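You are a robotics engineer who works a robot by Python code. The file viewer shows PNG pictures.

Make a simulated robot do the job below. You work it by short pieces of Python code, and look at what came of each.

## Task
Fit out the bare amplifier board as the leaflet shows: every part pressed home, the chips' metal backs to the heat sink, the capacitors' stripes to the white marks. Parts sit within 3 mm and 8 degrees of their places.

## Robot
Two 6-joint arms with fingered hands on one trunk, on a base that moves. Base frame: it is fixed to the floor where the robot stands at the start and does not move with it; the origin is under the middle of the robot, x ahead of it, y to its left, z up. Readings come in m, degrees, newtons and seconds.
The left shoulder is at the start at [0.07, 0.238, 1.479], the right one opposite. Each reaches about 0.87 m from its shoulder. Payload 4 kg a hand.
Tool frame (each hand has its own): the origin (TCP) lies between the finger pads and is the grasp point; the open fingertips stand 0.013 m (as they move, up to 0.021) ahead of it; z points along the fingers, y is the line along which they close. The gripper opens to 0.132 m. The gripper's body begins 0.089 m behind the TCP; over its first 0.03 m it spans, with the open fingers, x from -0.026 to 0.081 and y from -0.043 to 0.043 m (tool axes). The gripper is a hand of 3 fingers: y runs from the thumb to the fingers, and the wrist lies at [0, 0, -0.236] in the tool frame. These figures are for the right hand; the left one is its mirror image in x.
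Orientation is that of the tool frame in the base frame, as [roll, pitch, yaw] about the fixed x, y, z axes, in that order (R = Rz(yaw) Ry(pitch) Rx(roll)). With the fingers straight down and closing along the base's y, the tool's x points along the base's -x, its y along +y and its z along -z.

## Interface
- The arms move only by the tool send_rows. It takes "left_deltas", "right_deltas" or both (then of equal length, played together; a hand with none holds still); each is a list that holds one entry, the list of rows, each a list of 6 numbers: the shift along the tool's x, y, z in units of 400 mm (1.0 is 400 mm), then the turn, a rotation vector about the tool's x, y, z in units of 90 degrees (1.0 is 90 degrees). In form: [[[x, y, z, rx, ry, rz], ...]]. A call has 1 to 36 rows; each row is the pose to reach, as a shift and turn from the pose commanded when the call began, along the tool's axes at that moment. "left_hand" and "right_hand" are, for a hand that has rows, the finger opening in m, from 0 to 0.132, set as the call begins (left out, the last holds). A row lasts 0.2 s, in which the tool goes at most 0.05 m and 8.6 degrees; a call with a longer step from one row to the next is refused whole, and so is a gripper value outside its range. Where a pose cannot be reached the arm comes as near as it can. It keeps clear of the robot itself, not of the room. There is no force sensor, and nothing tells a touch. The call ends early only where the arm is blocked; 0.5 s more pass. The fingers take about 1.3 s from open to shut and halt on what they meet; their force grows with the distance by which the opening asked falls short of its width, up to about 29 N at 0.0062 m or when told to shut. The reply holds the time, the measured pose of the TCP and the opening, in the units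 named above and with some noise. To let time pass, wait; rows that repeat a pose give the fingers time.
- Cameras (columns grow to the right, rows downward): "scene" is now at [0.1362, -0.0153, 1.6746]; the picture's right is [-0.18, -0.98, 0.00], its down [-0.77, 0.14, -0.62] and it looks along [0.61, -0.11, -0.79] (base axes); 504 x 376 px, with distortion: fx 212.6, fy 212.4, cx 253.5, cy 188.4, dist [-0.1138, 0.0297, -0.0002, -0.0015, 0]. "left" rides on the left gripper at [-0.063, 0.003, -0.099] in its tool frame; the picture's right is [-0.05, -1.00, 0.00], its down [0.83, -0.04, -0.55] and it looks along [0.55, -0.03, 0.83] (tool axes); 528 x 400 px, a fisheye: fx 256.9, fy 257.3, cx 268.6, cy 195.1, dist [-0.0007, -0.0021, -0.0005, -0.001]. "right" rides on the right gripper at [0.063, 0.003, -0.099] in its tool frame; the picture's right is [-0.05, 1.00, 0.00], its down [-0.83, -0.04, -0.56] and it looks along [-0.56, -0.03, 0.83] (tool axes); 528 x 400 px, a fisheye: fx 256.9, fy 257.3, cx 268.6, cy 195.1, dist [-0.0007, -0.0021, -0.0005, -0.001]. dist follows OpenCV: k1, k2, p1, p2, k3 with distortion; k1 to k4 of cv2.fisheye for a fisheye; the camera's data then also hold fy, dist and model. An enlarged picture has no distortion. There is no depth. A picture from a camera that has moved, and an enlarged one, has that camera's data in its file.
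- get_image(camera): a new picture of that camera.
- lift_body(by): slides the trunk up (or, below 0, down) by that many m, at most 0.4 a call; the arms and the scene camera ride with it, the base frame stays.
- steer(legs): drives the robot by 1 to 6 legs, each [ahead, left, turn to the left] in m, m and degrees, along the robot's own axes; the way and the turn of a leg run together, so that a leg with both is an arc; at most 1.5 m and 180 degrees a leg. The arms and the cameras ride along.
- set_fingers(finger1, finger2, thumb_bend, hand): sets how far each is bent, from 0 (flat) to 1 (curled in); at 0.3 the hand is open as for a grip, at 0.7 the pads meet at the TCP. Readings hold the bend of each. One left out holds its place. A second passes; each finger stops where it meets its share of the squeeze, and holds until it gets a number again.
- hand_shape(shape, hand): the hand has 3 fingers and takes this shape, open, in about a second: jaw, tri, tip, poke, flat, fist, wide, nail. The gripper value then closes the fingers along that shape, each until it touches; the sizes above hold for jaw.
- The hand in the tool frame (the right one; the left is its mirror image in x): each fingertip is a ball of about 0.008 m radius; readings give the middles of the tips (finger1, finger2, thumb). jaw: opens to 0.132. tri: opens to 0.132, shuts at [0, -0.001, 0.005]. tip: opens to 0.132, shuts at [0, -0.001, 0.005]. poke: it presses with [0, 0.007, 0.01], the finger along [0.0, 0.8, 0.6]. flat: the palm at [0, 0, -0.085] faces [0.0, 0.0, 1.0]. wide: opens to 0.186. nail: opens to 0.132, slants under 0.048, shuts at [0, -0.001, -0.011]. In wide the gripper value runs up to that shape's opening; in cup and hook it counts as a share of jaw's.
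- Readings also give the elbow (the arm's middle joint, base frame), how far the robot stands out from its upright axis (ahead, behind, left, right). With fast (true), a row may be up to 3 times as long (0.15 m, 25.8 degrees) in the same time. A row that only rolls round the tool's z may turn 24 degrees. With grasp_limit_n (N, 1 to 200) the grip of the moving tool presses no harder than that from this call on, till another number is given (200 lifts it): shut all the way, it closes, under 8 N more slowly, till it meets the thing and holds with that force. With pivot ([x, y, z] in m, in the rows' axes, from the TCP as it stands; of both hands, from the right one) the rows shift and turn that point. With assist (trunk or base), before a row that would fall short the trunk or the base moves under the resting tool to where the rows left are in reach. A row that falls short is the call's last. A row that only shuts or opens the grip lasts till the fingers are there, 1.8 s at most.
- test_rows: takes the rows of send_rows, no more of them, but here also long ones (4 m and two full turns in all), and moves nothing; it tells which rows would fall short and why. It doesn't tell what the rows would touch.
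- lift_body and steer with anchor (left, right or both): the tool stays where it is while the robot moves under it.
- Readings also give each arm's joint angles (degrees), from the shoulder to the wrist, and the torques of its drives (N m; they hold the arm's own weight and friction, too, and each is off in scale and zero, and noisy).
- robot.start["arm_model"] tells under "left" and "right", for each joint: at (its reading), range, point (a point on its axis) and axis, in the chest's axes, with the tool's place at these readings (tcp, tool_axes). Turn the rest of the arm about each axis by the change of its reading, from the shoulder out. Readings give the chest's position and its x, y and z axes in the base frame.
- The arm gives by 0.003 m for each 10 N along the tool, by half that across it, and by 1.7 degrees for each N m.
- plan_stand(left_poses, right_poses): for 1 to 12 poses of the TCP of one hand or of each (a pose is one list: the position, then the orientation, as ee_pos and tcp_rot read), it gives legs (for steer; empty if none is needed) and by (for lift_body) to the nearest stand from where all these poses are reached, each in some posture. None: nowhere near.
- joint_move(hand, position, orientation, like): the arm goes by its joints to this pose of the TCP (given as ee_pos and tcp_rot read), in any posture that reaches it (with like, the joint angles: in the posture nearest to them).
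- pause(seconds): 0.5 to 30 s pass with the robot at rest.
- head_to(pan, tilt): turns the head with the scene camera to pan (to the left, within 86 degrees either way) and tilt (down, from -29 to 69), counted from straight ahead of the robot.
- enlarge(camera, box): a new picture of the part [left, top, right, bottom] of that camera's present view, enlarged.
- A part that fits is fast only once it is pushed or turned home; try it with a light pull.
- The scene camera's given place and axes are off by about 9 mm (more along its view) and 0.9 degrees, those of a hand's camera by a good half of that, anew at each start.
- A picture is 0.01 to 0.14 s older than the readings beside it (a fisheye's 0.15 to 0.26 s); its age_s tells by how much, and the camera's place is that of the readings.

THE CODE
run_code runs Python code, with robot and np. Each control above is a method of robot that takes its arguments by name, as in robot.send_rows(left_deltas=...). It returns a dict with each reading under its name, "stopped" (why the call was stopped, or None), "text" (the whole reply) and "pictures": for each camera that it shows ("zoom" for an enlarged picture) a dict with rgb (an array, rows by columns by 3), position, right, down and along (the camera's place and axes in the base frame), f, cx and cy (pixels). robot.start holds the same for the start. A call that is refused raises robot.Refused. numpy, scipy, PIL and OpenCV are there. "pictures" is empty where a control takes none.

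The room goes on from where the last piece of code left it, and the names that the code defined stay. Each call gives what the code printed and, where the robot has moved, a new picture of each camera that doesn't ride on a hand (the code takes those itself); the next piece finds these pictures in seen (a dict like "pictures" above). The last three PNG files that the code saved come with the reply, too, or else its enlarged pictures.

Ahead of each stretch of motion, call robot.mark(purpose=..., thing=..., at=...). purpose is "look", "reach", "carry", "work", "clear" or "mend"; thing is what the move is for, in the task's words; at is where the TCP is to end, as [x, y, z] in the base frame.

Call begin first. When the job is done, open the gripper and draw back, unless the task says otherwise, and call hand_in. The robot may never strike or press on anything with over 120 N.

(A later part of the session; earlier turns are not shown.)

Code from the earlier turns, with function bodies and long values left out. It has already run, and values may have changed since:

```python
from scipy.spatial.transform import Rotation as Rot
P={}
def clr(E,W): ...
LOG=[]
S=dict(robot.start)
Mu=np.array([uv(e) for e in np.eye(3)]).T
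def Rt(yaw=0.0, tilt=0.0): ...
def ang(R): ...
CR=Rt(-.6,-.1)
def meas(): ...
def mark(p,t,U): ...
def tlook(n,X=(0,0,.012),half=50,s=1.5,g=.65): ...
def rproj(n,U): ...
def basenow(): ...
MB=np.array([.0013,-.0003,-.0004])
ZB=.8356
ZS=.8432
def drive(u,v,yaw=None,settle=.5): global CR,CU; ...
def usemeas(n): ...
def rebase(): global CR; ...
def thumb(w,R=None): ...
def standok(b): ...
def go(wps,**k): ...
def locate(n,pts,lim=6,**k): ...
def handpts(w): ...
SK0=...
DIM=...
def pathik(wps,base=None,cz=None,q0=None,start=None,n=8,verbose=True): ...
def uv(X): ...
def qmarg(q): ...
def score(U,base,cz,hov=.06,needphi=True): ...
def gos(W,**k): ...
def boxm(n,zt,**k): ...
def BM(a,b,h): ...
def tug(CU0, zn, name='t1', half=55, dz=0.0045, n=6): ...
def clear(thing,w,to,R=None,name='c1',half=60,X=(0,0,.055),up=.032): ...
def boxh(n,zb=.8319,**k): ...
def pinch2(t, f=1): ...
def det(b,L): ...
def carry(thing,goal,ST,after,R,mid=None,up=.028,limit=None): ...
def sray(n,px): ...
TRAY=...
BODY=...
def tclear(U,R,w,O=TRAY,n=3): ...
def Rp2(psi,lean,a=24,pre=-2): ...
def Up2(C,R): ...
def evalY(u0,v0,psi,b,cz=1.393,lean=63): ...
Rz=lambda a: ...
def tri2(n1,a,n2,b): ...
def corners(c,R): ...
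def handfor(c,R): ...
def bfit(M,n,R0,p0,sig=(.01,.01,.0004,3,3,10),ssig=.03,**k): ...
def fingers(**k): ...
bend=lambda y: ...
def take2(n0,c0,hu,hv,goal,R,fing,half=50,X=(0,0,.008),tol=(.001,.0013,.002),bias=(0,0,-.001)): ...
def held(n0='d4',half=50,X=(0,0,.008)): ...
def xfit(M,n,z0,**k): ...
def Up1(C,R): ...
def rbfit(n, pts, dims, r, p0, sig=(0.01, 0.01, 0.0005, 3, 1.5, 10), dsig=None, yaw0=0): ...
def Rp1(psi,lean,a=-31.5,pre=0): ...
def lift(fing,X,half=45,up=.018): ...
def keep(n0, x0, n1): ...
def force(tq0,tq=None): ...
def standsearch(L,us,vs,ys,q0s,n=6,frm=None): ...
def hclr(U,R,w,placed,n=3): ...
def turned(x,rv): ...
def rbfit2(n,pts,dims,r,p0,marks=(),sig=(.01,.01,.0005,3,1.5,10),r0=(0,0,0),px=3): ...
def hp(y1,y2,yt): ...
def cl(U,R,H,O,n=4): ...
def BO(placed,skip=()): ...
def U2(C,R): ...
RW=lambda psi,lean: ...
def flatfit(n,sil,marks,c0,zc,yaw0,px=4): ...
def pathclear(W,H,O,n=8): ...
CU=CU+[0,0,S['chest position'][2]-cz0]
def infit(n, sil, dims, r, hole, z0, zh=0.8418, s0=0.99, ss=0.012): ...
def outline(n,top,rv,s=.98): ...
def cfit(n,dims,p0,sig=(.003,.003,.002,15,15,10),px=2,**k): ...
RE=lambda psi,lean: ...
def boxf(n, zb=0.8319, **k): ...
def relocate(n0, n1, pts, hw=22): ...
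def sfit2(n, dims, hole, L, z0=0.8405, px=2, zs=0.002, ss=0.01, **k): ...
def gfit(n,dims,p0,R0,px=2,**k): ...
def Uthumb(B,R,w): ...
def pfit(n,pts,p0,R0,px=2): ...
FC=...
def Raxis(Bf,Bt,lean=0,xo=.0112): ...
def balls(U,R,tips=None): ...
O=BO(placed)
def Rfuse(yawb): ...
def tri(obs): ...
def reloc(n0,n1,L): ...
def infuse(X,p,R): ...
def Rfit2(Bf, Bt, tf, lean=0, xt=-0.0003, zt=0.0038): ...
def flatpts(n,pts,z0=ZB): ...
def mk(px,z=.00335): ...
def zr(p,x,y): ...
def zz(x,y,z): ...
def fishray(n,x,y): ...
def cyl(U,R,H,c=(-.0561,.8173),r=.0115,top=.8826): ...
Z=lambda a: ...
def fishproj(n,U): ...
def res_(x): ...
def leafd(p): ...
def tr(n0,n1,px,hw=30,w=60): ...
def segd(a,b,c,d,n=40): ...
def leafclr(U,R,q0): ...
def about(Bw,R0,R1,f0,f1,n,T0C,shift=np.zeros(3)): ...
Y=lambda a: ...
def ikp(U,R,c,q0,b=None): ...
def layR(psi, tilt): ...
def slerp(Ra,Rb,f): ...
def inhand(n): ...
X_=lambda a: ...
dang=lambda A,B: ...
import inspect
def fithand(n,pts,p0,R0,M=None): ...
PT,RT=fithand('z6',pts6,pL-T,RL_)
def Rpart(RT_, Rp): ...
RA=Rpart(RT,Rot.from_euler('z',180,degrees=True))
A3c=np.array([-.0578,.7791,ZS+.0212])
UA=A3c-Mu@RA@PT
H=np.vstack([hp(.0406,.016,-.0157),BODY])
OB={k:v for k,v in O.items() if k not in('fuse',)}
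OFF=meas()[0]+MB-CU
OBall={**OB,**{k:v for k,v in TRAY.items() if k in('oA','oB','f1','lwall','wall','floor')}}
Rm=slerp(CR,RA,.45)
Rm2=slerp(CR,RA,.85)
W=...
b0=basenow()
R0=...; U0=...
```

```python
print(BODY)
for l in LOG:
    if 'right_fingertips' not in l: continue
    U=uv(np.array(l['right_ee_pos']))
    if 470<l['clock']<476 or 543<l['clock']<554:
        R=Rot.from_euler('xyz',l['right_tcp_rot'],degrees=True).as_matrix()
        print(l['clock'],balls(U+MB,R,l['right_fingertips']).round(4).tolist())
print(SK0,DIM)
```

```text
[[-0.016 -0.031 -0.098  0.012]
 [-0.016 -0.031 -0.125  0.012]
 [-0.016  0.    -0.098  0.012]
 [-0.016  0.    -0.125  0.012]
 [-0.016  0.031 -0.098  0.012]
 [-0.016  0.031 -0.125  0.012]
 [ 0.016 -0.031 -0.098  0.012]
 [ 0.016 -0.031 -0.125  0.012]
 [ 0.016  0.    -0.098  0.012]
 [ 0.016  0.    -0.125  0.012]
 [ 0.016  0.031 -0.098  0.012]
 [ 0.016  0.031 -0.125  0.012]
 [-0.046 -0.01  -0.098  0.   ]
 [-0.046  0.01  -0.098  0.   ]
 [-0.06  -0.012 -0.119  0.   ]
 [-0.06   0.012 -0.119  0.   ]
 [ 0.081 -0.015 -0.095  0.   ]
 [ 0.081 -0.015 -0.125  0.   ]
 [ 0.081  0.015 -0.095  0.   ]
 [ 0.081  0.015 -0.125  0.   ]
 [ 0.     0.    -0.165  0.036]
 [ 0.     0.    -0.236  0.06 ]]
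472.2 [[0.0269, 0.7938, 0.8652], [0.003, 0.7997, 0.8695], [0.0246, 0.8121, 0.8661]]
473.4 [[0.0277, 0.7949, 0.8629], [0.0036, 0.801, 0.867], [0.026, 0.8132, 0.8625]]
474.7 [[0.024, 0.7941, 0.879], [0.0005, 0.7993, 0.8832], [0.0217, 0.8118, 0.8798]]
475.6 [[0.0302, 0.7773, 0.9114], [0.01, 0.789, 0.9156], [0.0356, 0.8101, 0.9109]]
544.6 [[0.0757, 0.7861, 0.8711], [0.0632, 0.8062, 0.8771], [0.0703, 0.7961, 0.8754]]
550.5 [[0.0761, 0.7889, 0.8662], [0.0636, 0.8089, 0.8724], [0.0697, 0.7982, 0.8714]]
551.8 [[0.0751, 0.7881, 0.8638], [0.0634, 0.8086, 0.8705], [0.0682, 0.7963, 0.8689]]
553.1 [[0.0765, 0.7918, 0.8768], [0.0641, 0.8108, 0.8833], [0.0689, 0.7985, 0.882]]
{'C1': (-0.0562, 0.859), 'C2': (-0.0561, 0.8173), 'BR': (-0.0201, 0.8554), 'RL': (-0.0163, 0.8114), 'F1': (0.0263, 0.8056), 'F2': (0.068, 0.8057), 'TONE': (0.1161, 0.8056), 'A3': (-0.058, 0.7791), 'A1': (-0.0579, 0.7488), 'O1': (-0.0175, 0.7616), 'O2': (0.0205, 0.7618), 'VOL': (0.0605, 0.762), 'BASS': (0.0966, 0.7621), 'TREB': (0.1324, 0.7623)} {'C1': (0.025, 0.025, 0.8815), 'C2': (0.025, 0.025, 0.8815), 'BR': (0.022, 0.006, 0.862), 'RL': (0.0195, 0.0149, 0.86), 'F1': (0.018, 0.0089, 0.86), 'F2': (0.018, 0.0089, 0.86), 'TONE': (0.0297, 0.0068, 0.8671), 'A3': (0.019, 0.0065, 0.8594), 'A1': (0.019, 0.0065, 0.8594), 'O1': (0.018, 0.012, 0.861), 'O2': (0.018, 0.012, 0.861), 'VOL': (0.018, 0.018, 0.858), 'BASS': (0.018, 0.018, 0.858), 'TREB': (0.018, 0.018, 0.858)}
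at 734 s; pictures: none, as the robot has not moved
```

```python
cz=S['chest position'][2]
qA=[11,-9,0,68,-24,-55,-73]
Rp=Rt(-45,8);Up=np.array([-.056,.775,.862])
L=[(UA+[0,.004,.045],RA),(UA-[0,0,.005],RA),(Up,Rp),(Up+[0,0,.03],Rp)]
standsearch(L,np.arange(-.04,.08,.015),np.arange(.11,.21,.02),[20,25,30,35,40],[qA]*4,n=10)
for b in ([.052,.171,29.9],[.02,.171,29.9],[.0,.171,29.9],[.03,.165,35]):
    print(b,standok(np.array(b)))
    for U,R in L: print('  ',ikp(U,R,cz,qA,np.array(b))[1])
```

```text
6.0 [ 9.2  8.2 10.5 11.8] [-0.01  0.11 25.  ] [[18.0, -4.0, 0.0, 68.0, -14.0, -60.0, -83.0], [20.0, -4.0, 0.0, 56.0, -16.0, -50.0, -80.0], [43.0, -1.0, 0.0, 25.0, -5.0, -61.0, -107.0], [38.0, -1.0, 0.0, 41.0, -5.0, -71.0, -108.0]]
6.0 [ 6.7  6.5 10.9 10.8] [ 0.035  0.15  30.   ] [[12.0, -6.0, 0.0, 77.0, -19.0, -63.0, -78.0], [13.0, -6.0, 0.0, 66.0, -20.0, -54.0, -74.0], [30.0, -2.0, 0.0, 48.0, -6.0, -71.0, -102.0], [28.0, -2.0, 0.0, 56.0, -6.0, -78.0, -103.0]]
5.9 [ 7.9  7.8 11.  10.9] [-0.01  0.13 25.  ] [[15.0, -5.0, 0.0, 73.0, -15.0, -61.0, -83.0], [16.0, -5.0, 0.0, 62.0, -17.0, -52.0, -80.0], [35.0, -2.0, 0.0, 39.0, -6.0, -67.0, -107.0], [32.0, -2.0, 0.0, 50.0, -5.0, -75.0, -108.0]]
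5.9 [10.8  8.3 13.1 13.2] [-0.025  0.11  25.   ] [[17.0, -2.0, 0.0, 70.0, -12.0, -60.0, -84.0], [19.0, -2.0, 0.0, 59.0, -14.0, -51.0, -81.0], [39.0, 0.0, 0.0, 32.0, -4.0, -64.0, -109.0], [36.0, 0.0, 0.0, 44.0, -3.0, -73.0, -109.0]]
5.9 [ 8.3  6.8 12.  11.9] [ 0.035  0.13  30.   ] [[15.0, -5.0, 0.0, 72.0, -17.0, -62.0, -77.0], [17.0, -4.0, 0.0, 61.0, -19.0, -52.0, -74.0], [35.0, -1.0, 0.0, 39.0, -5.0, -68.0, -103.0], [33.0, -1.0, 0.0, 49.0, -5.0, -75.0, -103.0]]
5.9 [ 9.8  7.2  9.9 13. ] [ 0.035  0.11  30.   ] [[19.0, -3.0, 0.0, 68.0, -16.0, -61.0, -77.0], [21.0, -3.0, 0.0, 55.0, -18.0, -51.0, -74.0], [43.0, -0.0, 0.0, 25.0, -5.0, -61.0, -103.0], [38.0, -0.0, 0.0, 40.0, -4.0, -71.0, -104.0]]
5.9 [ 6.8  6.7 10.8 10.6] [ 0.05  0.13 30.  ] [[17.0, -6.0, 0.0, 70.0, -19.0, -61.0, -77.0], [19.0, -6.0, 0.0, 58.0, -21.0, -52.0, -72.0], [38.0, -2.0, 0.0, 33.0, -6.0, -65.0, -101.0], [35.0, -2.0, 0.0, 46.0, -6.0, -74.0, -102.0]]
5.8 [11.3  7.2 14.2 14.3] [ 0.02  0.11 30.  ] [[17.0, -2.0, 0.0, 70.0, -14.0, -61.0, -78.0], [19.0, -2.0, 0.0, 58.0, -16.0, -51.0, -75.0], [39.0, 1.0, 0.0, 32.0, -3.0, -64.0, -104.0], [35.0, 1.0, 0.0, 44.0, -3.0, -73.0, -105.0]]
5.8 [ 8.4  6.6 12.2 12.2] [ 0.02  0.15 30.  ] [[10.0, -5.0, 0.0, 79.0, -17.0, -63.0, -78.0], [12.0, -4.0, 0.0, 68.0, -18.0, -54.0, -75.0], [28.0, -1.0, 0.0, 51.0, -5.0, -72.0, -103.0], [26.0, -1.0, 0.0, 59.0, -5.0, -79.0, -104.0]]
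5.8 [ 9.9  6.9 13.3 13.3] [ 0.02  0.13 30.  ] [[14.0, -3.0, 0.0, 75.0, -15.0, -62.0, -78.0], [15.0, -3.0, 0.0, 63.0, -17.0, -53.0, -75.0], [33.0, 0.0, 0.0, 43.0, -4.0, -69.0, -104.0], [30.0, 0.0, 0.0, 53.0, -4.0, -76.0, -104.0]]
[0.052, 0.171, 29.9] True
   [ 10. -10.   0.  78. -23. -63. -77.] e0 clr0.043 leaf0.094
   [ 12.  -9.   0.  67. -24. -54. -73.] e0 clr0.016 leaf0.095
   [  28.   -5.    0.   51.   -9.  -72. -101.] e0 clr0.042 leaf0.091
   [  26.   -5.    0.   59.   -9.  -79. -102.] e0 clr0.049 leaf0.091
[0.02, 0.171, 29.9] True
   [  7.  -7.   0.  83. -19. -64. -79.] e0 clr0.043 leaf0.094
   [  8.  -6.   0.  72. -20. -55. -75.] e0 clr0.016 leaf0.095
   [  24.   -2.    0.   58.   -6.  -75. -103.] e0 clr0.042 leaf0.091
   [  22.   -2.    0.   65.   -6.  -81. -104.] e0 clr0.049 leaf0.091
[0.0, 0.171, 29.9] True
   [  5.  -4.   0.  85. -16. -64. -79.] e0 clr0.043 leaf0.094
   [  6.  -4.   0.  75. -17. -55. -76.] e0 clr0.016 leaf0.095
   [  21.   -0.    0.   61.   -4.  -76. -104.] e0 clr0.042 leaf0.091
   [  20.   -0.    0.   68.   -4.  -82. -105.] e0 clr0.049 leaf0.091
[0.03, 0.165, 35] True
   [  5.  -1.   0.  85. -16. -66. -74.] e0 clr0.041 leaf0.094
   [  6.  -2.   0.  75. -17. -57. -71.] e0 clr0.014 leaf0.095
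   [  21.    3.    0.   61.   -2.  -76. -100.] e0 clr0.042 leaf0.091
   [  20.    3.    0.   69.   -2.  -82. -101.] e0 clr0.049 leaf0.091
at 734 s; pictures: none, as the robot has not moved
```

```python
W=[(np.array([.372,.585,.90]),slerp(CR,RA,.15)),(np.array([.375,.64,.935]),slerp(CR,RA,.45)),(np.array([.33,.78,.94]),slerp(CR,RA,.72)),(np.array([.22,.835,.935]),slerp(CR,RA,.95)),(np.array([.0,.835,.93]),RA)]
print(pathclear(W,H,OBall))
b0=basenow();pathik(W,n=6)
U0,R0=CU+OFF,CR
for U1,R1 in W:
    print([cl(U0*(1-t)+U1*t,slerp(R0,R1,t),H,OBall,1) for t in (.25,.5,.75,1)]);U0,R0=U1,R1
print(go([(a-OFF,b) for a,b in W],test=True,step=.03,blend=.04))
```

```text
[(-5.2, 'yel:-5.2#84'), (-4.4, 'yel:-4.4#84'), (-3.7, 'yel:-3.7#84')]
 at [0.372 0.585 0.9  ] q [ -20.   16.    0.   96.  -27. -104. -157.] err 0.0 clr 0.018 elbow [0.338 0.327 1.154]
 at [0.375 0.64  0.935] q [ -26.   45.    0.  108.   20.  -96. -117.] err 0.0 clr 0.118 elbow [0.455 0.4   1.235]
 at [0.33 0.78 0.94] q [ -11.   48.    0.   92.   33.  -77. -102.] err 0.0 clr 0.165 elbow [0.434 0.46  1.237]
 at [0.22  0.835 0.935] q [ -3.  34.   0.  90.  22. -65. -84.] err 0.0 clr 0.116 elbow [0.37  0.454 1.187]
 at [0.    0.835 0.93 ] q [ 15.   1.   0.  78. -11. -66. -80.] err 0.0 clr 0.048 elbow [0.172 0.447 1.151]
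 min [ -26.    1.    0.   78.  -44. -105. -166.] max [ 15.  49.   0. 108.  33. -65. -80.] maxstep 8.0 err 0.0 clr 0.012
['yel:4.0#84', 'yel:-2.1#84', 'yel:-5.2#84', 'yel:-0.3#84']
['yel:15.2#84', 'yel:41.6#84', 'oA:62.3#42', 'oA:66.8#42']
['oA:69.1#42', 'oA:71.5#21', 'oA:88.8#21', 'lwall:91.4#21']
['lwall:78.7#21', 'lwall:75.6#21', 'lwall:81.7#21', 'sink:68.7#21']
['tab3:40.7#21', 'tab3:35.1#0', 'tab2:33.7#0', 'C2:27.7#21']
every row is in reach
right fingertips at the last pose, as now bent (base frame): [[0.776, 0.247, 0.915], [0.808, 0.24, 0.929], [0.817, 0.207, 0.928]]
at 734 s; pictures: scene
```

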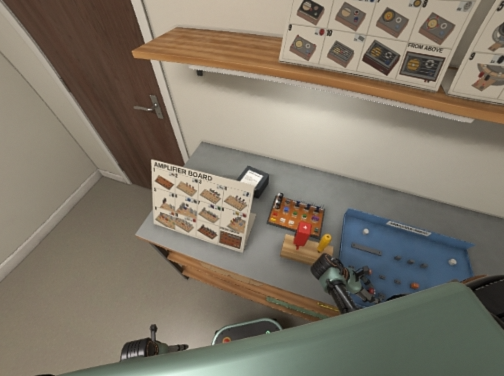

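```python
Rv=lambda a: Mu.T@Rot.from_euler('y',a,degrees=True).as_matrix()@Mu
R1=Rv(14)@CR;R2=slerp(Rv(38)@CR,RA,.2)
print(ang(R1),ang(R2))
W=[(np.array([.378,.572,.895]),R1),(np.array([.375,.635,.93]),R2),(np.array([.33,.78,.94]),slerp(R2,RA,.5)),(np.array([.22,.835,.935]),slerp(R2,RA,.92)),(np.array([.0,.835,.93]),RA)]
print(pathclear(W,H,OBall))
b0=basenow();pathik(W,n=6)
U0,R0=CU+OFF,CR
for U1,R1_ in W:
    print([cl(U0*(1-t)+U1*t,slerp(R0,R1_,t),H,OBall,1) for t in (0,.25,.5,.75,1)]);U0,R0=U1,R1_
print(go([(a-OFF,b) for a,b in W],test=True,step=.03,blend=.04))
```

```text
[ 23.2716  -6.5862 -47.9668] [  5.4819   3.6043 -15.9302]
[(11.8, 'yel:11.8#84'), (12.3, 'yel:12.3#84'), (13.2, 'yel:13.2#84')]
 at [0.378 0.572 0.895] q [ -26.   17.    0.  101.  -25. -100. -169.] err 0.0 clr 0.048 elbow [0.358 0.305 1.164]
 at [0.375 0.635 0.93 ] q [ -40.   63.    0.  111.   37.  -72. -129.] err 0.0 clr 0.16 elbow [0.506 0.431 1.323]
 at [0.33 0.78 0.94] q [ -17.   55.    0.   93.   44.  -65. -114.] err 0.0 clr 0.184 elbow [0.462 0.459 1.268]
 at [0.22  0.835 0.935] q [ -4.  35.   0.  91.  24. -63. -85.] err 0.0 clr 0.117 elbow [0.377 0.452 1.19 ]
 at [0.    0.835 0.93 ] q [ 15.   1.   0.  78. -11. -66. -80.] err 0.0 clr 0.048 elbow [0.172 0.447 1.151]
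 min [ -40.    1.    0.   78.  -44. -100. -170.] max [ 15.  63.   0. 111.  45. -63. -80.] maxstep 11.0 err 0.0 clr 0.027
['yel:11.5#84', 'yel:12.3#84', 'yel:14.5#84', 'yel:19.7#84', 'yel:30.2#84']
['yel:30.2#84', 'yel:45.7#84', 'oA:53.9#0', 'oA:60.2#0', 'oA:67.6#42']
['oA:67.6#42', 'oA:67.1#42', 'oA:69.6#21', 'oA:84.7#21', 'floor:93.3#21']
['floor:93.3#21', 'lwall:80.2#21', 'lwall:75.7#21', 'lwall:81.1#21', 'sink:69.4#21']
['sink:69.4#21', 'tab3:41.2#21', 'tab3:35.0#0', 'tab2:33.7#0', 'C2:27.7#21']
every row is in reach
right fingertips at the last pose, as now bent (base frame): [[0.776, 0.247, 0.915], [0.808, 0.24, 0.929], [0.817, 0.207, 0.928]]
at 734 s; pictures: scene
```

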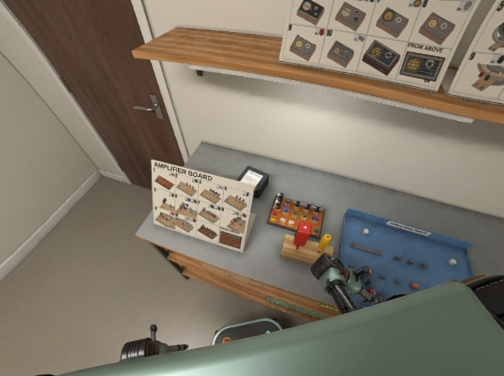

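```python
Rz_=lambda a: Rot.from_euler('z',a,degrees=True).as_matrix()
R1=Rz_(-3)@Rv(15)@CR;R2=slerp(Rv(30)@CR,RA,.2)
W=[(np.array([.378,.578,.895]),R1),(np.array([.372,.665,.925]),R2),(np.array([.33,.785,.94]),slerp(R2,RA,.5)),(np.array([.22,.835,.935]),slerp(R2,RA,.92)),(np.array([.0,.835,.93]),RA)]
pc=pathclear(W,H,OBall);print(pc)
b0=basenow();pathik(W,n=6)
assert pc[0][0]>8
mark('carry','red fuse',UA)
gos([(a-OFF,b) for a,b in W],step=.03,blend=.04,hold=0)
drive(.02,.168,30)
print(S['right_fingertips'])
tlook('z7',X=(0,0,.016),half=60,s=2);usemeas('z7');P['z7']['T']=meas()[0]+MB;print(P['z7']['T'])
```

```text
[(7.2, 'yel:7.2#84'), (7.5, 'yel:7.5#84'), (7.8, 'yel:7.8#84')]
 at [0.378 0.578 0.895] q [ -24.   19.    0.  100.  -22. -101. -167.] err 0.0 clr 0.039 elbow [0.36  0.318 1.164]
 at [0.372 0.665 0.925] q [ -25.   48.    0.  104.   25.  -87. -141.] err 0.0 clr 0.13 elbow [0.462 0.412 1.247]
 at [0.33  0.785 0.94 ] q [ -12.   51.    0.   91.   40.  -72. -115.] err 0.0 clr 0.178 elbow [0.446 0.463 1.25 ]
 at [0.22  0.835 0.935] q [ -4.  35.   0.  90.  24. -64. -85.] err 0.0 clr 0.117 elbow [0.375 0.453 1.189]
 at [0.    0.835 0.93 ] q [ 15.   1.   0.  78. -11. -66. -80.] err 0.0 clr 0.048 elbow [0.172 0.447 1.151]
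 min [ -25.    1.    0.   78.  -43. -101. -169.] max [ 15.  52.   0. 105.  40. -64. -80.] maxstep 8.0 err 0.0 clr 0.023
Traceback (most recent call last):
  File "code497", line 6, in <module>
    assert pc[0][0]>8
           ^^^^^^^^^^
AssertionError
at 734 s; pictures: none, as the robot has not moved
```

```python
W[0]=(np.array([.378,.570,.895]),R1)
pc=pathclear(W,H,OBall);print(pc)
assert pc[0][0]>10
mark('carry','red fuse',UA)
gos([(a-OFF,b) for a,b in W],step=.03,blend=.04,hold=0)
drive(.02,.168,30)
print(S['right_fingertips'])
tlook('z7',X=(0,0,.016),half=60,s=2);usemeas('z7');P['z7']['T']=meas()[0]+MB;print(P['z7']['T'])
```

```text
[(10.4, 'yel:10.4#84'), (10.4, 'yel:10.4#84'), (10.8, 'yel:10.8#84')]
cmd [-0.0032  0.8381  0.9265] meas-cmd mm [ 0.2 -2.2  3.8] ang [-65.98  22.87  20.3 ] w 0.0428 q [13.8, 0.8, 0.0, 79.6, -10.7, -66.8, -80.6] t 742.0
base [ 0.0183  0.1723 29.9   ] cmd [-0.0369  0.8394  0.9265] meas-cmd mm [-1.8 -5.5  3.8] ang [-65.9   23.02  20.19] w 0.0428 q [14.0, 0.7, 0.0, 79.4, -10.7, -66.7, -80.6] t 743.5
[[0.0124, 0.0406, 0.005], [-0.012, 0.0161, 0.0066], [-0.0002, -0.0156, 0.005]]
[-0.0374  0.8335  0.9299]
at 743 s; pictures: scene, z7.png
```

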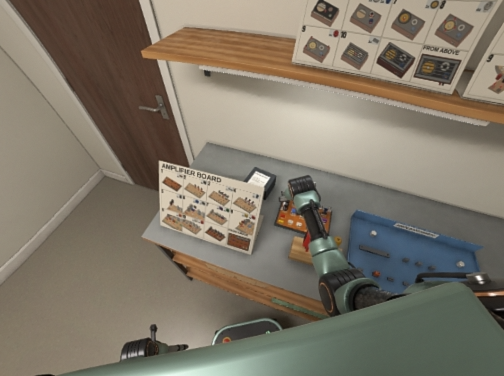

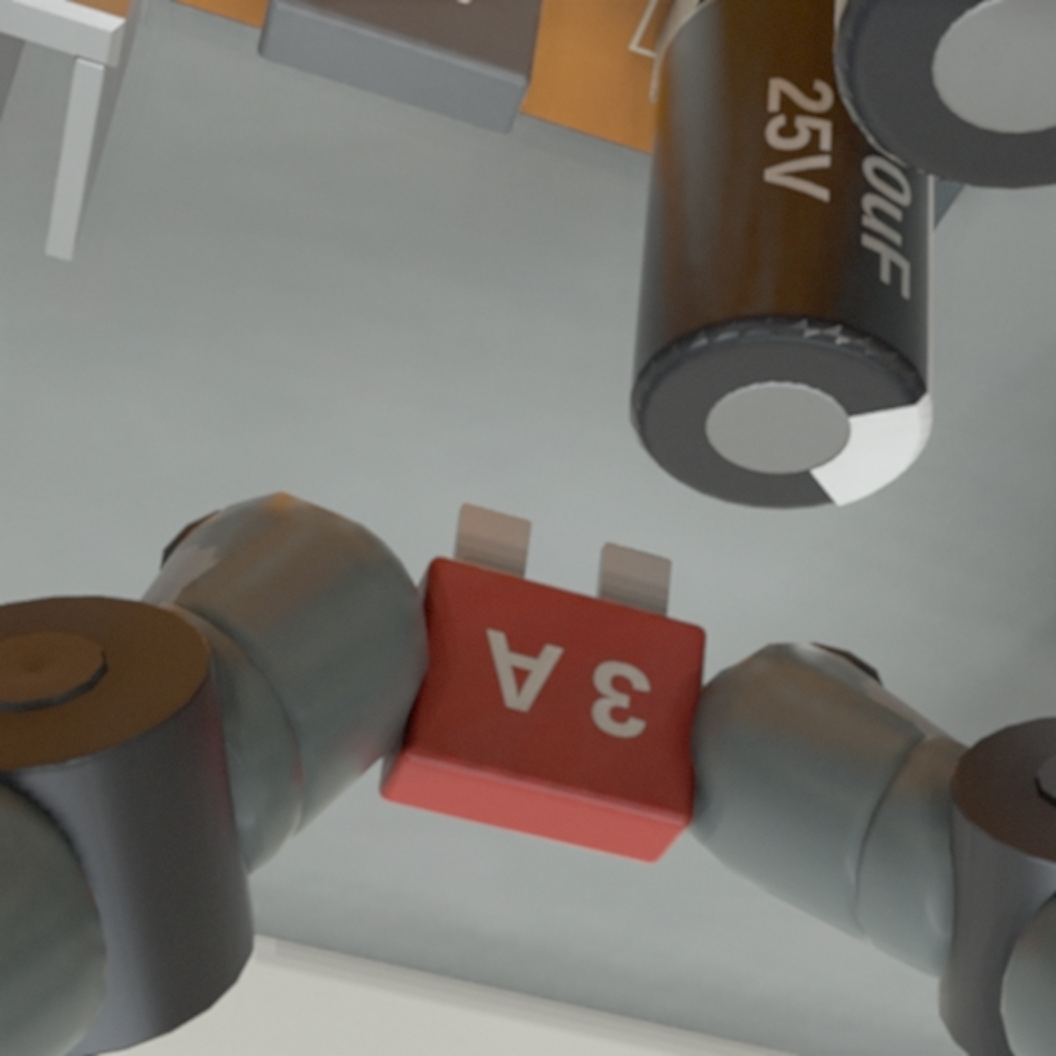

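```python
rebase();OFF=meas()[0]+MB-CU;print(OFF)
W=[(UA+[0,.012,.052],RA),(UA+[0,0,.028],RA),(UA+[0,0,.010],RA)]
pc=pathclear(W,H,OB);print(pc);assert pc[0][0]>10
gos([(a-OFF,b) for a,b in W],step=.02,blend=.015,hold=3)
tlook('z8',X=(0,0,.016),half=55,s=2);usemeas('z8');P['z8']['T']=meas()[0]+MB;print(P['z8']['T'],UA)
LA3=[(-.0684,.7745,ZS),(-.0473,.7745,ZS),(-.0684,.7837,ZS),(-.0473,.7837,ZS),(-.0683,.7535,ZS),(-.0472,.7535,ZS),(-.0455,.7726,ZB),(-.0703,.7726,ZB)]
print(rproj('z8',np.array(LA3)-P['z8']['T']).round(0))
p_,R_=inhand('z8')
for k in FC: print(k,rproj('z8',p_+R_.apply(FC[k])-P['z8']['T'])[0].round(0))
```

```text
[-0.0005 -0.0058  0.0034]
[(15.1, 'board:15.1#21'), (16.4, 'A1:16.4#21'), (17.8, 'A1:17.8#21')]
cmd [-0.0536  0.7761  0.8665] meas-cmd mm [ 0.2 -5.   2.9] ang [-65.98  22.95  20.22] w 0.0428 q [6.8, -5.6, 0.0, 77.3, -18.8, -58.0, -76.8] t 745.5
[-0.0521  0.7708  0.869 ] [-0.0541  0.7702  0.8599]
[[803. 423.]
 [480. 328.]
 [747. 503.]
 [440. 415.]
 [953. 205.]
 [590.  87.]
 [476. 204.]
 [849. 319.]]
nb [708. 850.]
nf [668. 897.]
fb [392. 772.]
ff [363. 824.]
lb [726. 636.]
lf [687. 689.]
mb [426. 555.]
mf [398. 613.]
Lo [452. 500.]
Li [534. 522.]
Ri [611. 544.]
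Ro [690. 565.]
at 746 s; pictures: scene, z8.png
```

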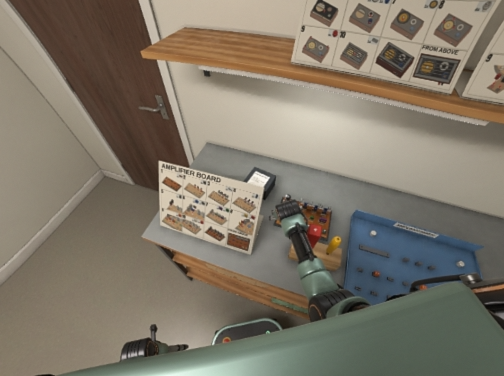

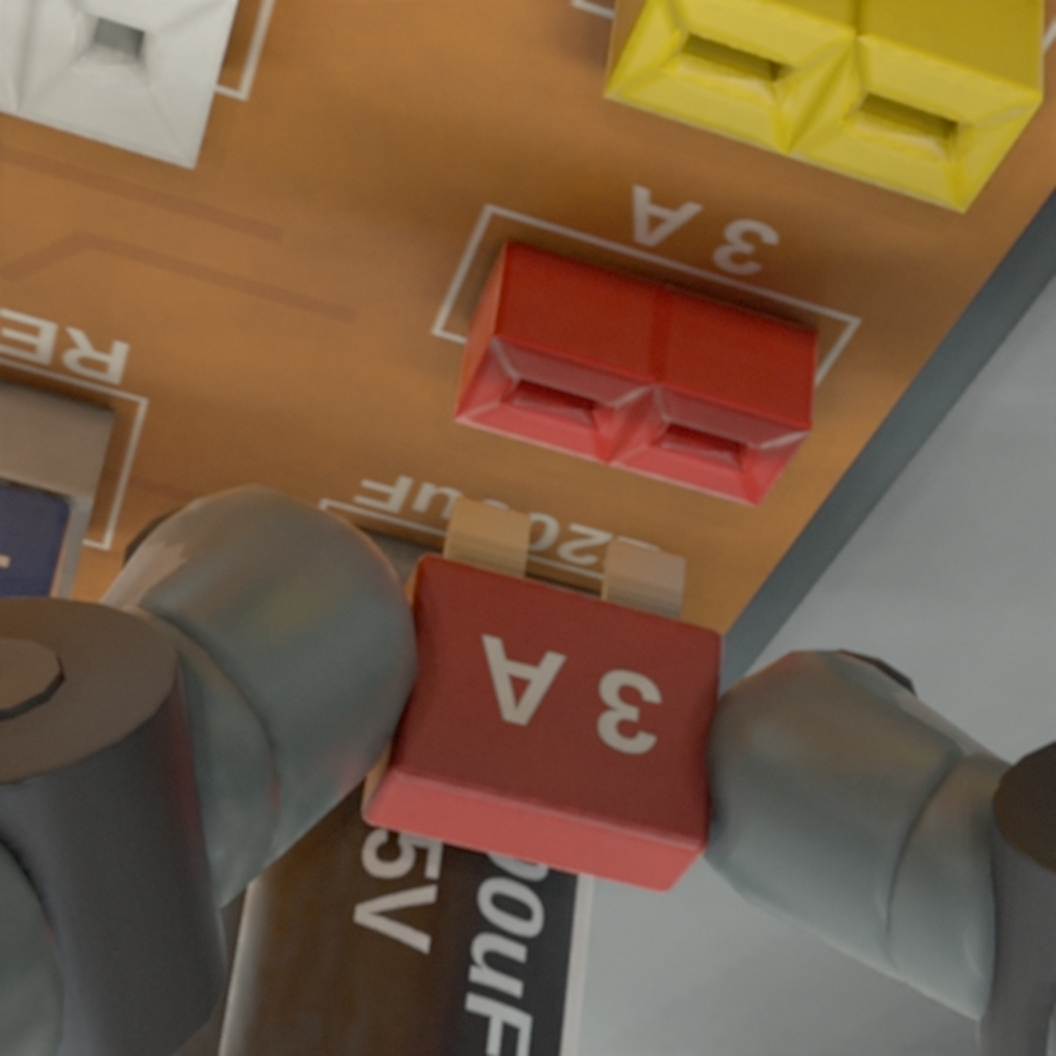

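```python
L8=[((-.0684,.7745,ZS),(812,429)),((-.0473,.7745,ZS),(494,333)),((-.0684,.7837,ZS),(758,505)),((-.0473,.7837,ZS),(453,418)),((-.0683,.7535,ZS),(964,212)),((-.0472,.7535,ZS),(604,96)),((-.0455,.7726,ZB),(487,208)),((-.0703,.7726,ZB),(857,321)),((-.0455,.7851,ZB),(436,333)),((-.0429,.8073,ZB),(323,503)),((-.0293,.7697,ZB),(245,98)),((-.0275,.7682,ZS),(193,169))]
pts8=[('mb',(421,553)),('lb',(724,633)),('fb',(388,769)),('nb',(706,848)),('ff',(361,821)),('nf',(667,893)),('Lo',(455,499)),('Li',(531,518)),('Ri',(610,540)),('Ro',(686,560))]
A=Mu@P['z8']['CR']
PT8,RT8=fithand('z8',pts8,A@PT,Rot.from_matrix(A)*RT)
T=locate('z8',L8);print((rproj('z8',np.array([a for a,b in L8])-T)-np.array([b for a,b in L8])).round(0).T)
for pt,rt in((PT,RT),(PT8,RT8)):
    p_=T+A@pt;R_=Rot.from_matrix(A)*rt
    print('top',p_,'blade tip',p_+R_.apply([0,0,-.0212]),'err mm',((p_+R_.apply([0,0,-.0212])-[-.0578,.7791,ZS])*1000).round(1),'rot',np.degrees((R_*Rot.from_euler('z',180,degrees=True)).as_rotvec()).round(1))
```

```text
z8 rms px 1.6 top [-0.0036  0.0091  0.0042]
 width [-1.   -0.02  0.  ] thick [ 0.02 -1.    0.01] up [0.   0.01 1.  ]
PT [-0.0106 -0.0003  0.0009] RT [[-0.355  0.807 -0.471]
 [ 0.933  0.336 -0.128]
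 [ 0.055 -0.485 -0.873]]
balls in part [[ 30.2  30.4 -19.6]
 [ 16.1   1.7  -6.4]
 [-17.7   1.3  -6.5]]
z8 TCP in board frame [-0.051   0.7697  0.8698] minus reading [ 1.1 -1.1  0.9] minus cmd [ 2.6 -6.4  3.3] rms 1.4
[[ 1.  0. -1.  1. -2. -0.  2.  1.  0.  1. -3.  0.]
 [-2. -0.  1.  1. -1. -1.  2.  3. -1. -0. -0. -1.]]
top [-0.0548  0.7785  0.8743] blade tip [-0.0548  0.7786  0.8531] err mm [ 3.  -0.5  9.9] rot [0.1 0.  0.2]
top [-0.0547  0.7788  0.874 ] blade tip [-0.0547  0.7787  0.8528] err mm [ 3.1 -0.4  9.6] rot [-0.4  0.1  0.9]
at 746 s; pictures: none, as the robot has not moved
```

```python
PT=(PT+PT8)/2;RT=Rot.concatenate([RT,RT8]).mean()
gos([CU+[-.0031,.0005,-.003],CU+[-.0031,.0005,-.0085]],n=4,hold=3,blend=.002)
tlook('z9',X=(0,0,.016),half=55,s=2);usemeas('z9')
T,L9=reloc('z8','z9',L8)
def tiperr(n,c,yaw=180,h=.0212):
    p_,R_=inhand(n);t=p_+R_.apply([0,0,-h]);e=t-np.array(c);print('top',p_,'tip err mm',(e*1000).round(1),'rot',np.degrees((R_*Rot.from_euler('z',yaw,degrees=True)).as_rotvec()).round(1));return e
e=tiperr('z9',[-.0578,.7791,ZS]);print(S['right_joint torques'])
```

```text
cmd [-0.0567  0.7766  0.858 ] meas-cmd mm [ 1.2 -6.4  3.7] ang [-65.97  22.97  20.24] w 0.0428 q [7.2, -5.8, 0.0, 75.1, -19.4, -56.4, -76.1] t 747.0
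11 marks [(np.int64(769), np.int64(530)), (np.int64(440), np.int64(434)), (np.int64(712), np.int64(603)), (np.int64(401), np.int64(517)), (np.int64(919), np.int64(322)), (np.int64(545), np.int64(206)), (np.int64(433), np.int64(305)), (np.int64(815), np.int64(418)), (np.int64(385), np.int64(427)), (np.int64(181), np.int64(196)), (np.int64(124), np.int64(275))]
z9 TCP in board frame [-0.0532  0.7691  0.8617] minus reading [ 0.9 -0.8  0.4] minus cmd [ 3.5 -7.4  3.7] rms 1.6
top [-0.0569  0.7781  0.866 ] tip err mm [ 0.9 -1.   1.6] rot [-0.1  0.1  0.5]
[6.85, -1.96, 0.31, 5.93, -0.11, 0.46, 0.05]
at 747 s; pictures: scene, z9.png
```

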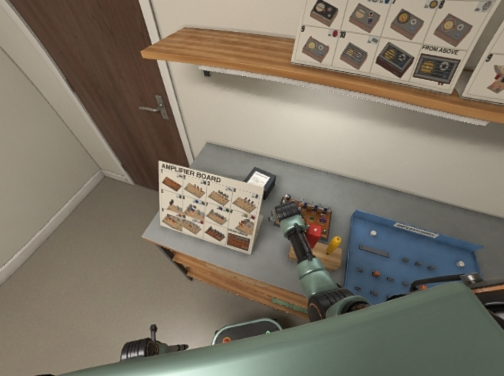

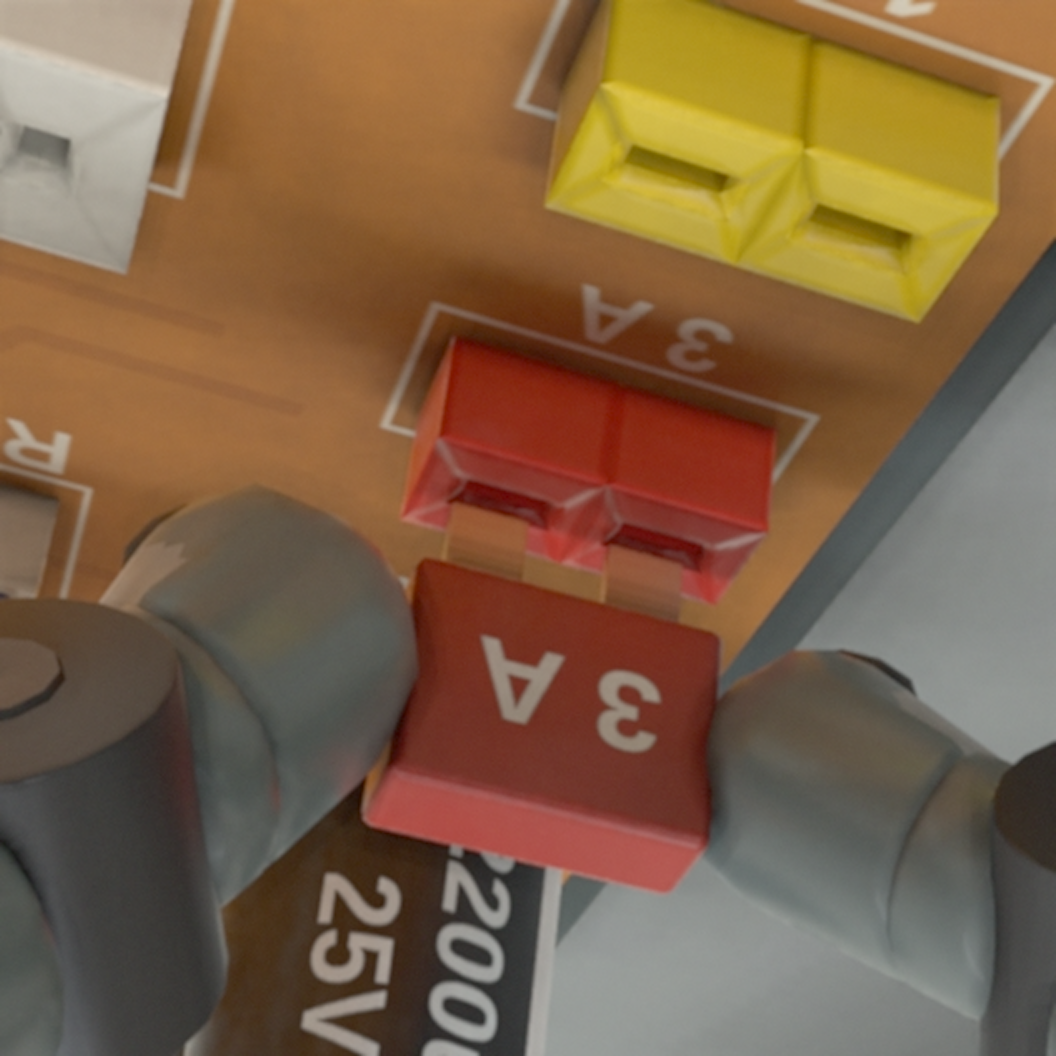

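```python
tq0=np.array(S['right_joint torques'])
gos([CU+[-.0011,.0011,-.001],CU+[-.0011,.0011,-.0038]],n=3,hold=2,blend=.001)
tlook('z10',X=(0,0,.016),half=55,s=2);usemeas('z10')
T,L10=reloc('z9','z10',L9)
e=tiperr('z10',[-.0578,.7791,ZS]);print(S['right_joint torques'],force(tq0))
print([(k,tr('z8','z10',px,hw=16,w=30)) for k,px in pts8[:6]])
```

```text
cmd [-0.0578  0.7777  0.8542] meas-cmd mm [ 0.4 -5.9  3.6] ang [-65.96  22.88  20.24] w 0.0436 q [7.8, -5.7, 0.0, 73.7, -19.5, -55.6, -75.7] t 748.5
11 marks [(np.int64(749), np.int64(558)), (np.int64(411), np.int64(461)), (np.int64(694), np.int64(632)), (np.int64(374), np.int64(544)), (np.int64(901), np.int64(348)), (np.int64(515), np.int64(230)), (np.int64(405), np.int64(328)), (np.int64(797), np.int64(443)), (np.int64(357), np.int64(451)), (np.int64(144), np.int64(217)), (np.int64(83), np.int64(299))]
z10 TCP in board frame [-0.0549  0.7709  0.8579] minus reading [ 1.2 -0.6  0.5] minus cmd [ 2.9 -6.8  3.7] rms 1.6
top [-0.0586  0.7799  0.8623] tip err mm [-0.9  0.7 -2.1] rot [-0.2  0.1  0.6]
[6.71, -1.53, 0.2, 5.96, -0.17, 0.38, 0.03] [ 0.8 -0.1  0.3]
[('mb', (451, 530)), ('lb', (735, 659)), ('fb', (385, 739)), ('nb', (735, 834)), ('ff', (384, 798)), ('nf', (647, 923))]
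at 748 s; pictures: scene, z10.png
```

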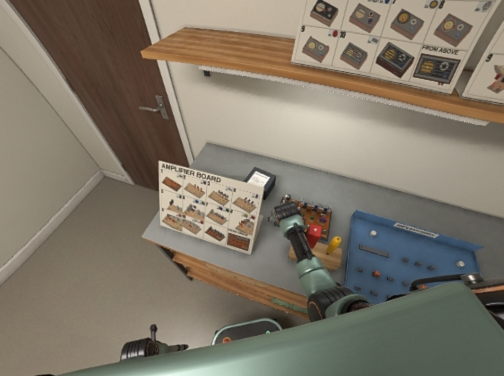

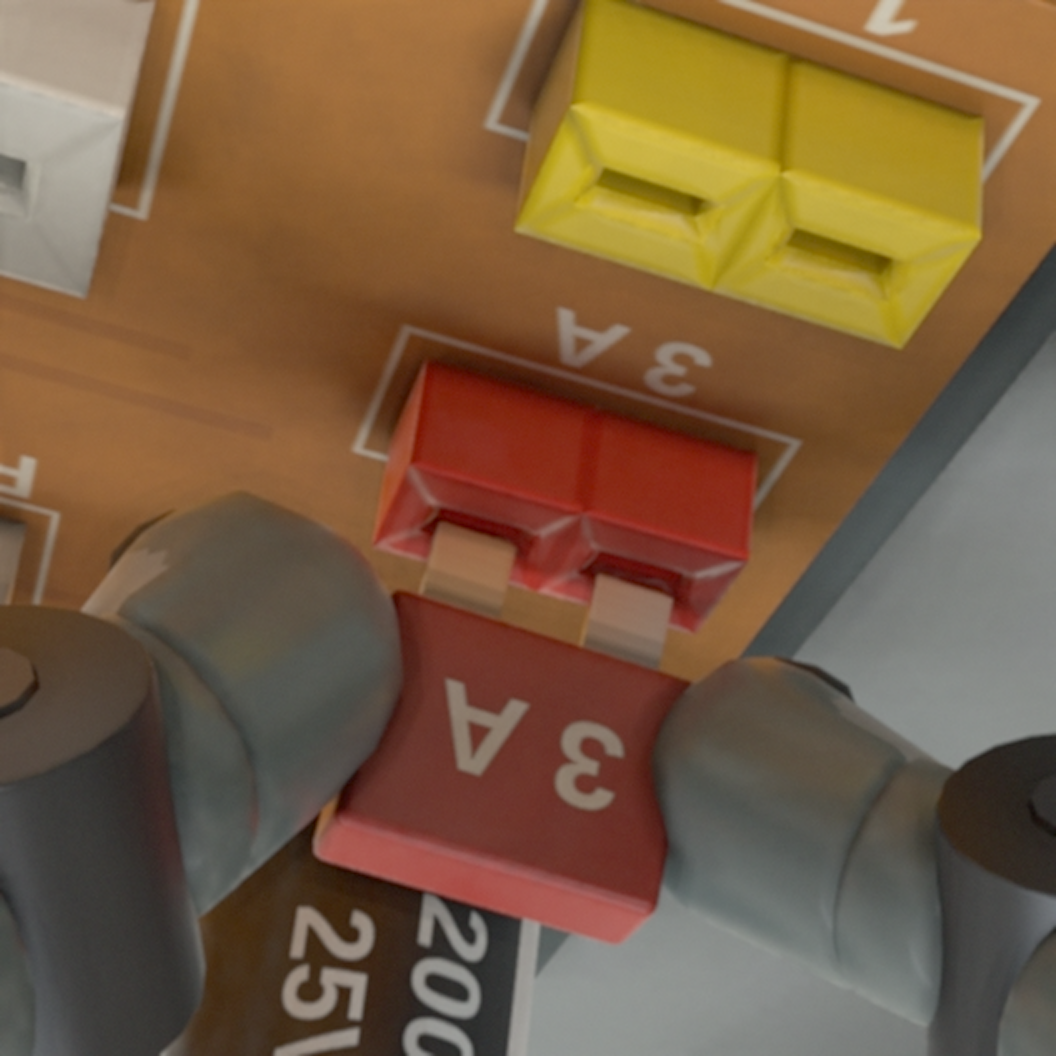

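```python
print(S['right_fingertips'],S['right_bend'])
tlook('z11',X=(0,0,.014),half=36,s=2,g=.6);usemeas('z11');P['z11']['T']=T.copy()
pts10=[('mb',(392,590)),('lb',(690,683)),('fb',(337,808)),('nb',(656,900)),('ff',(311,851)),('nf',(622,945)),('Lo',(438,521)),('Li',(515,543)),('Ri',(597,574)),('Ro',(673,596))]
p_,R_=inhand('z10')
p10,R10=pfit('z10',[(FC[k],px) for k,px in pts10],p_,R_)
print('tip',((p10+R10.apply([0,0,-.0212])-[-.0578,.7791,ZS])*1000).round(1),np.degrees((R10*Rot.from_euler('z',180,degrees=True)).as_rotvec()).round(1))
for k in('Lo','Ro'): print(k,((p10+R10.apply(FC[k])-[-.0578,.7791,ZS])*1000).round(1))
print(infuse(balls(T,P['z10']['CR']),p10,R10)); print(balls(T,P['z10']['CR']))
```

```text
[[0.0124, 0.0406, 0.005], [-0.0123, 0.012, 0.0055], [-0.0001, -0.0173, 0.0035]] [0.5, 0.68, 0.65]
z10 rms px 3.5 top [-0.0563  0.7812  0.8649]
 width [-1.   -0.03  0.07] thick [ 0.03 -1.    0.09] up [0.07 0.09 0.99]
tip [0.1 0.2 0.7] [-5.3  3.9  1.8]
Lo [7.8 0.4 0.1]
Ro [-7.6 -0.   1.2]
[[ 31.4  29.  -27.2]
 [ 14.1   0.9  -8.7]
 [-17.6   2.4  -6.9]]
[[-0.0884  0.749   0.8428]
 [-0.0709  0.7792  0.8574]
 [-0.0391  0.7787  0.857 ]]
at 748 s; pictures: z11.png
```

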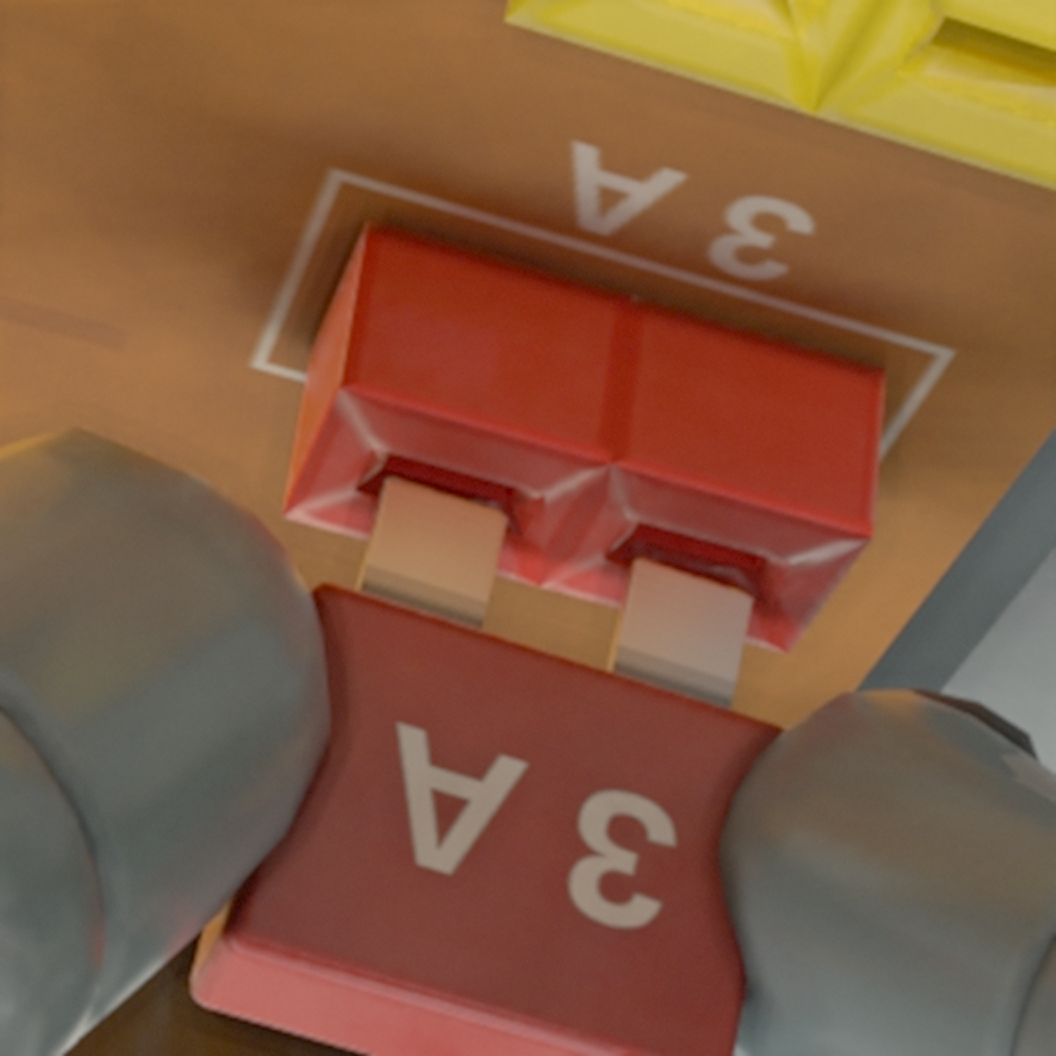

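```python
mark('mend','red fuse',UA)
gos([CU+[0.0002,-.0006,.0028]],n=2,hold=2)
print(S['right_fingertips'],S['right_bend'])
tlook('z12',X=(0,0,.016),half=55,s=2);usemeas('z12')
T,L12=reloc('z10','z12',L10)
tlook('z13',X=(0,0,.011),half=33,s=2,g=.6);usemeas('z13');P['z13']['T']=T.copy()
```

```text
cmd [-0.0576  0.7771  0.857 ] meas-cmd mm [ 0.9 -5.1  3.9] ang [-66.01  22.93  20.3 ] w 0.0432 q [7.6, -5.8, 0.0, 74.4, -19.4, -56.1, -75.9] t 749.4
[[0.0124, 0.0406, 0.005], [-0.0123, 0.012, 0.0055], [0.0004, -0.0156, 0.0039]] [0.5, 0.67, 0.66]
11 marks [(np.int64(746), np.int64(535)), (np.int64(411), np.int64(438)), (np.int64(691), np.int64(609)), (np.int64(373), np.int64(522)), (np.int64(895), np.int64(324)), (np.int64(513), np.int64(206)), (np.int64(405), np.int64(307)), (np.int64(793), np.int64(421)), (np.int64(357), np.int64(430)), (np.int64(147), np.int64(196)), (np.int64(87), np.int64(276))]
z12 TCP in board frame [-0.0551  0.7702  0.86  ] minus reading [ 0.3 -1.4 -0.5] minus cmd [ 2.5 -6.8  3. ] rms 1.5
at 749 s; pictures: scene, z12.png, z13.png
```

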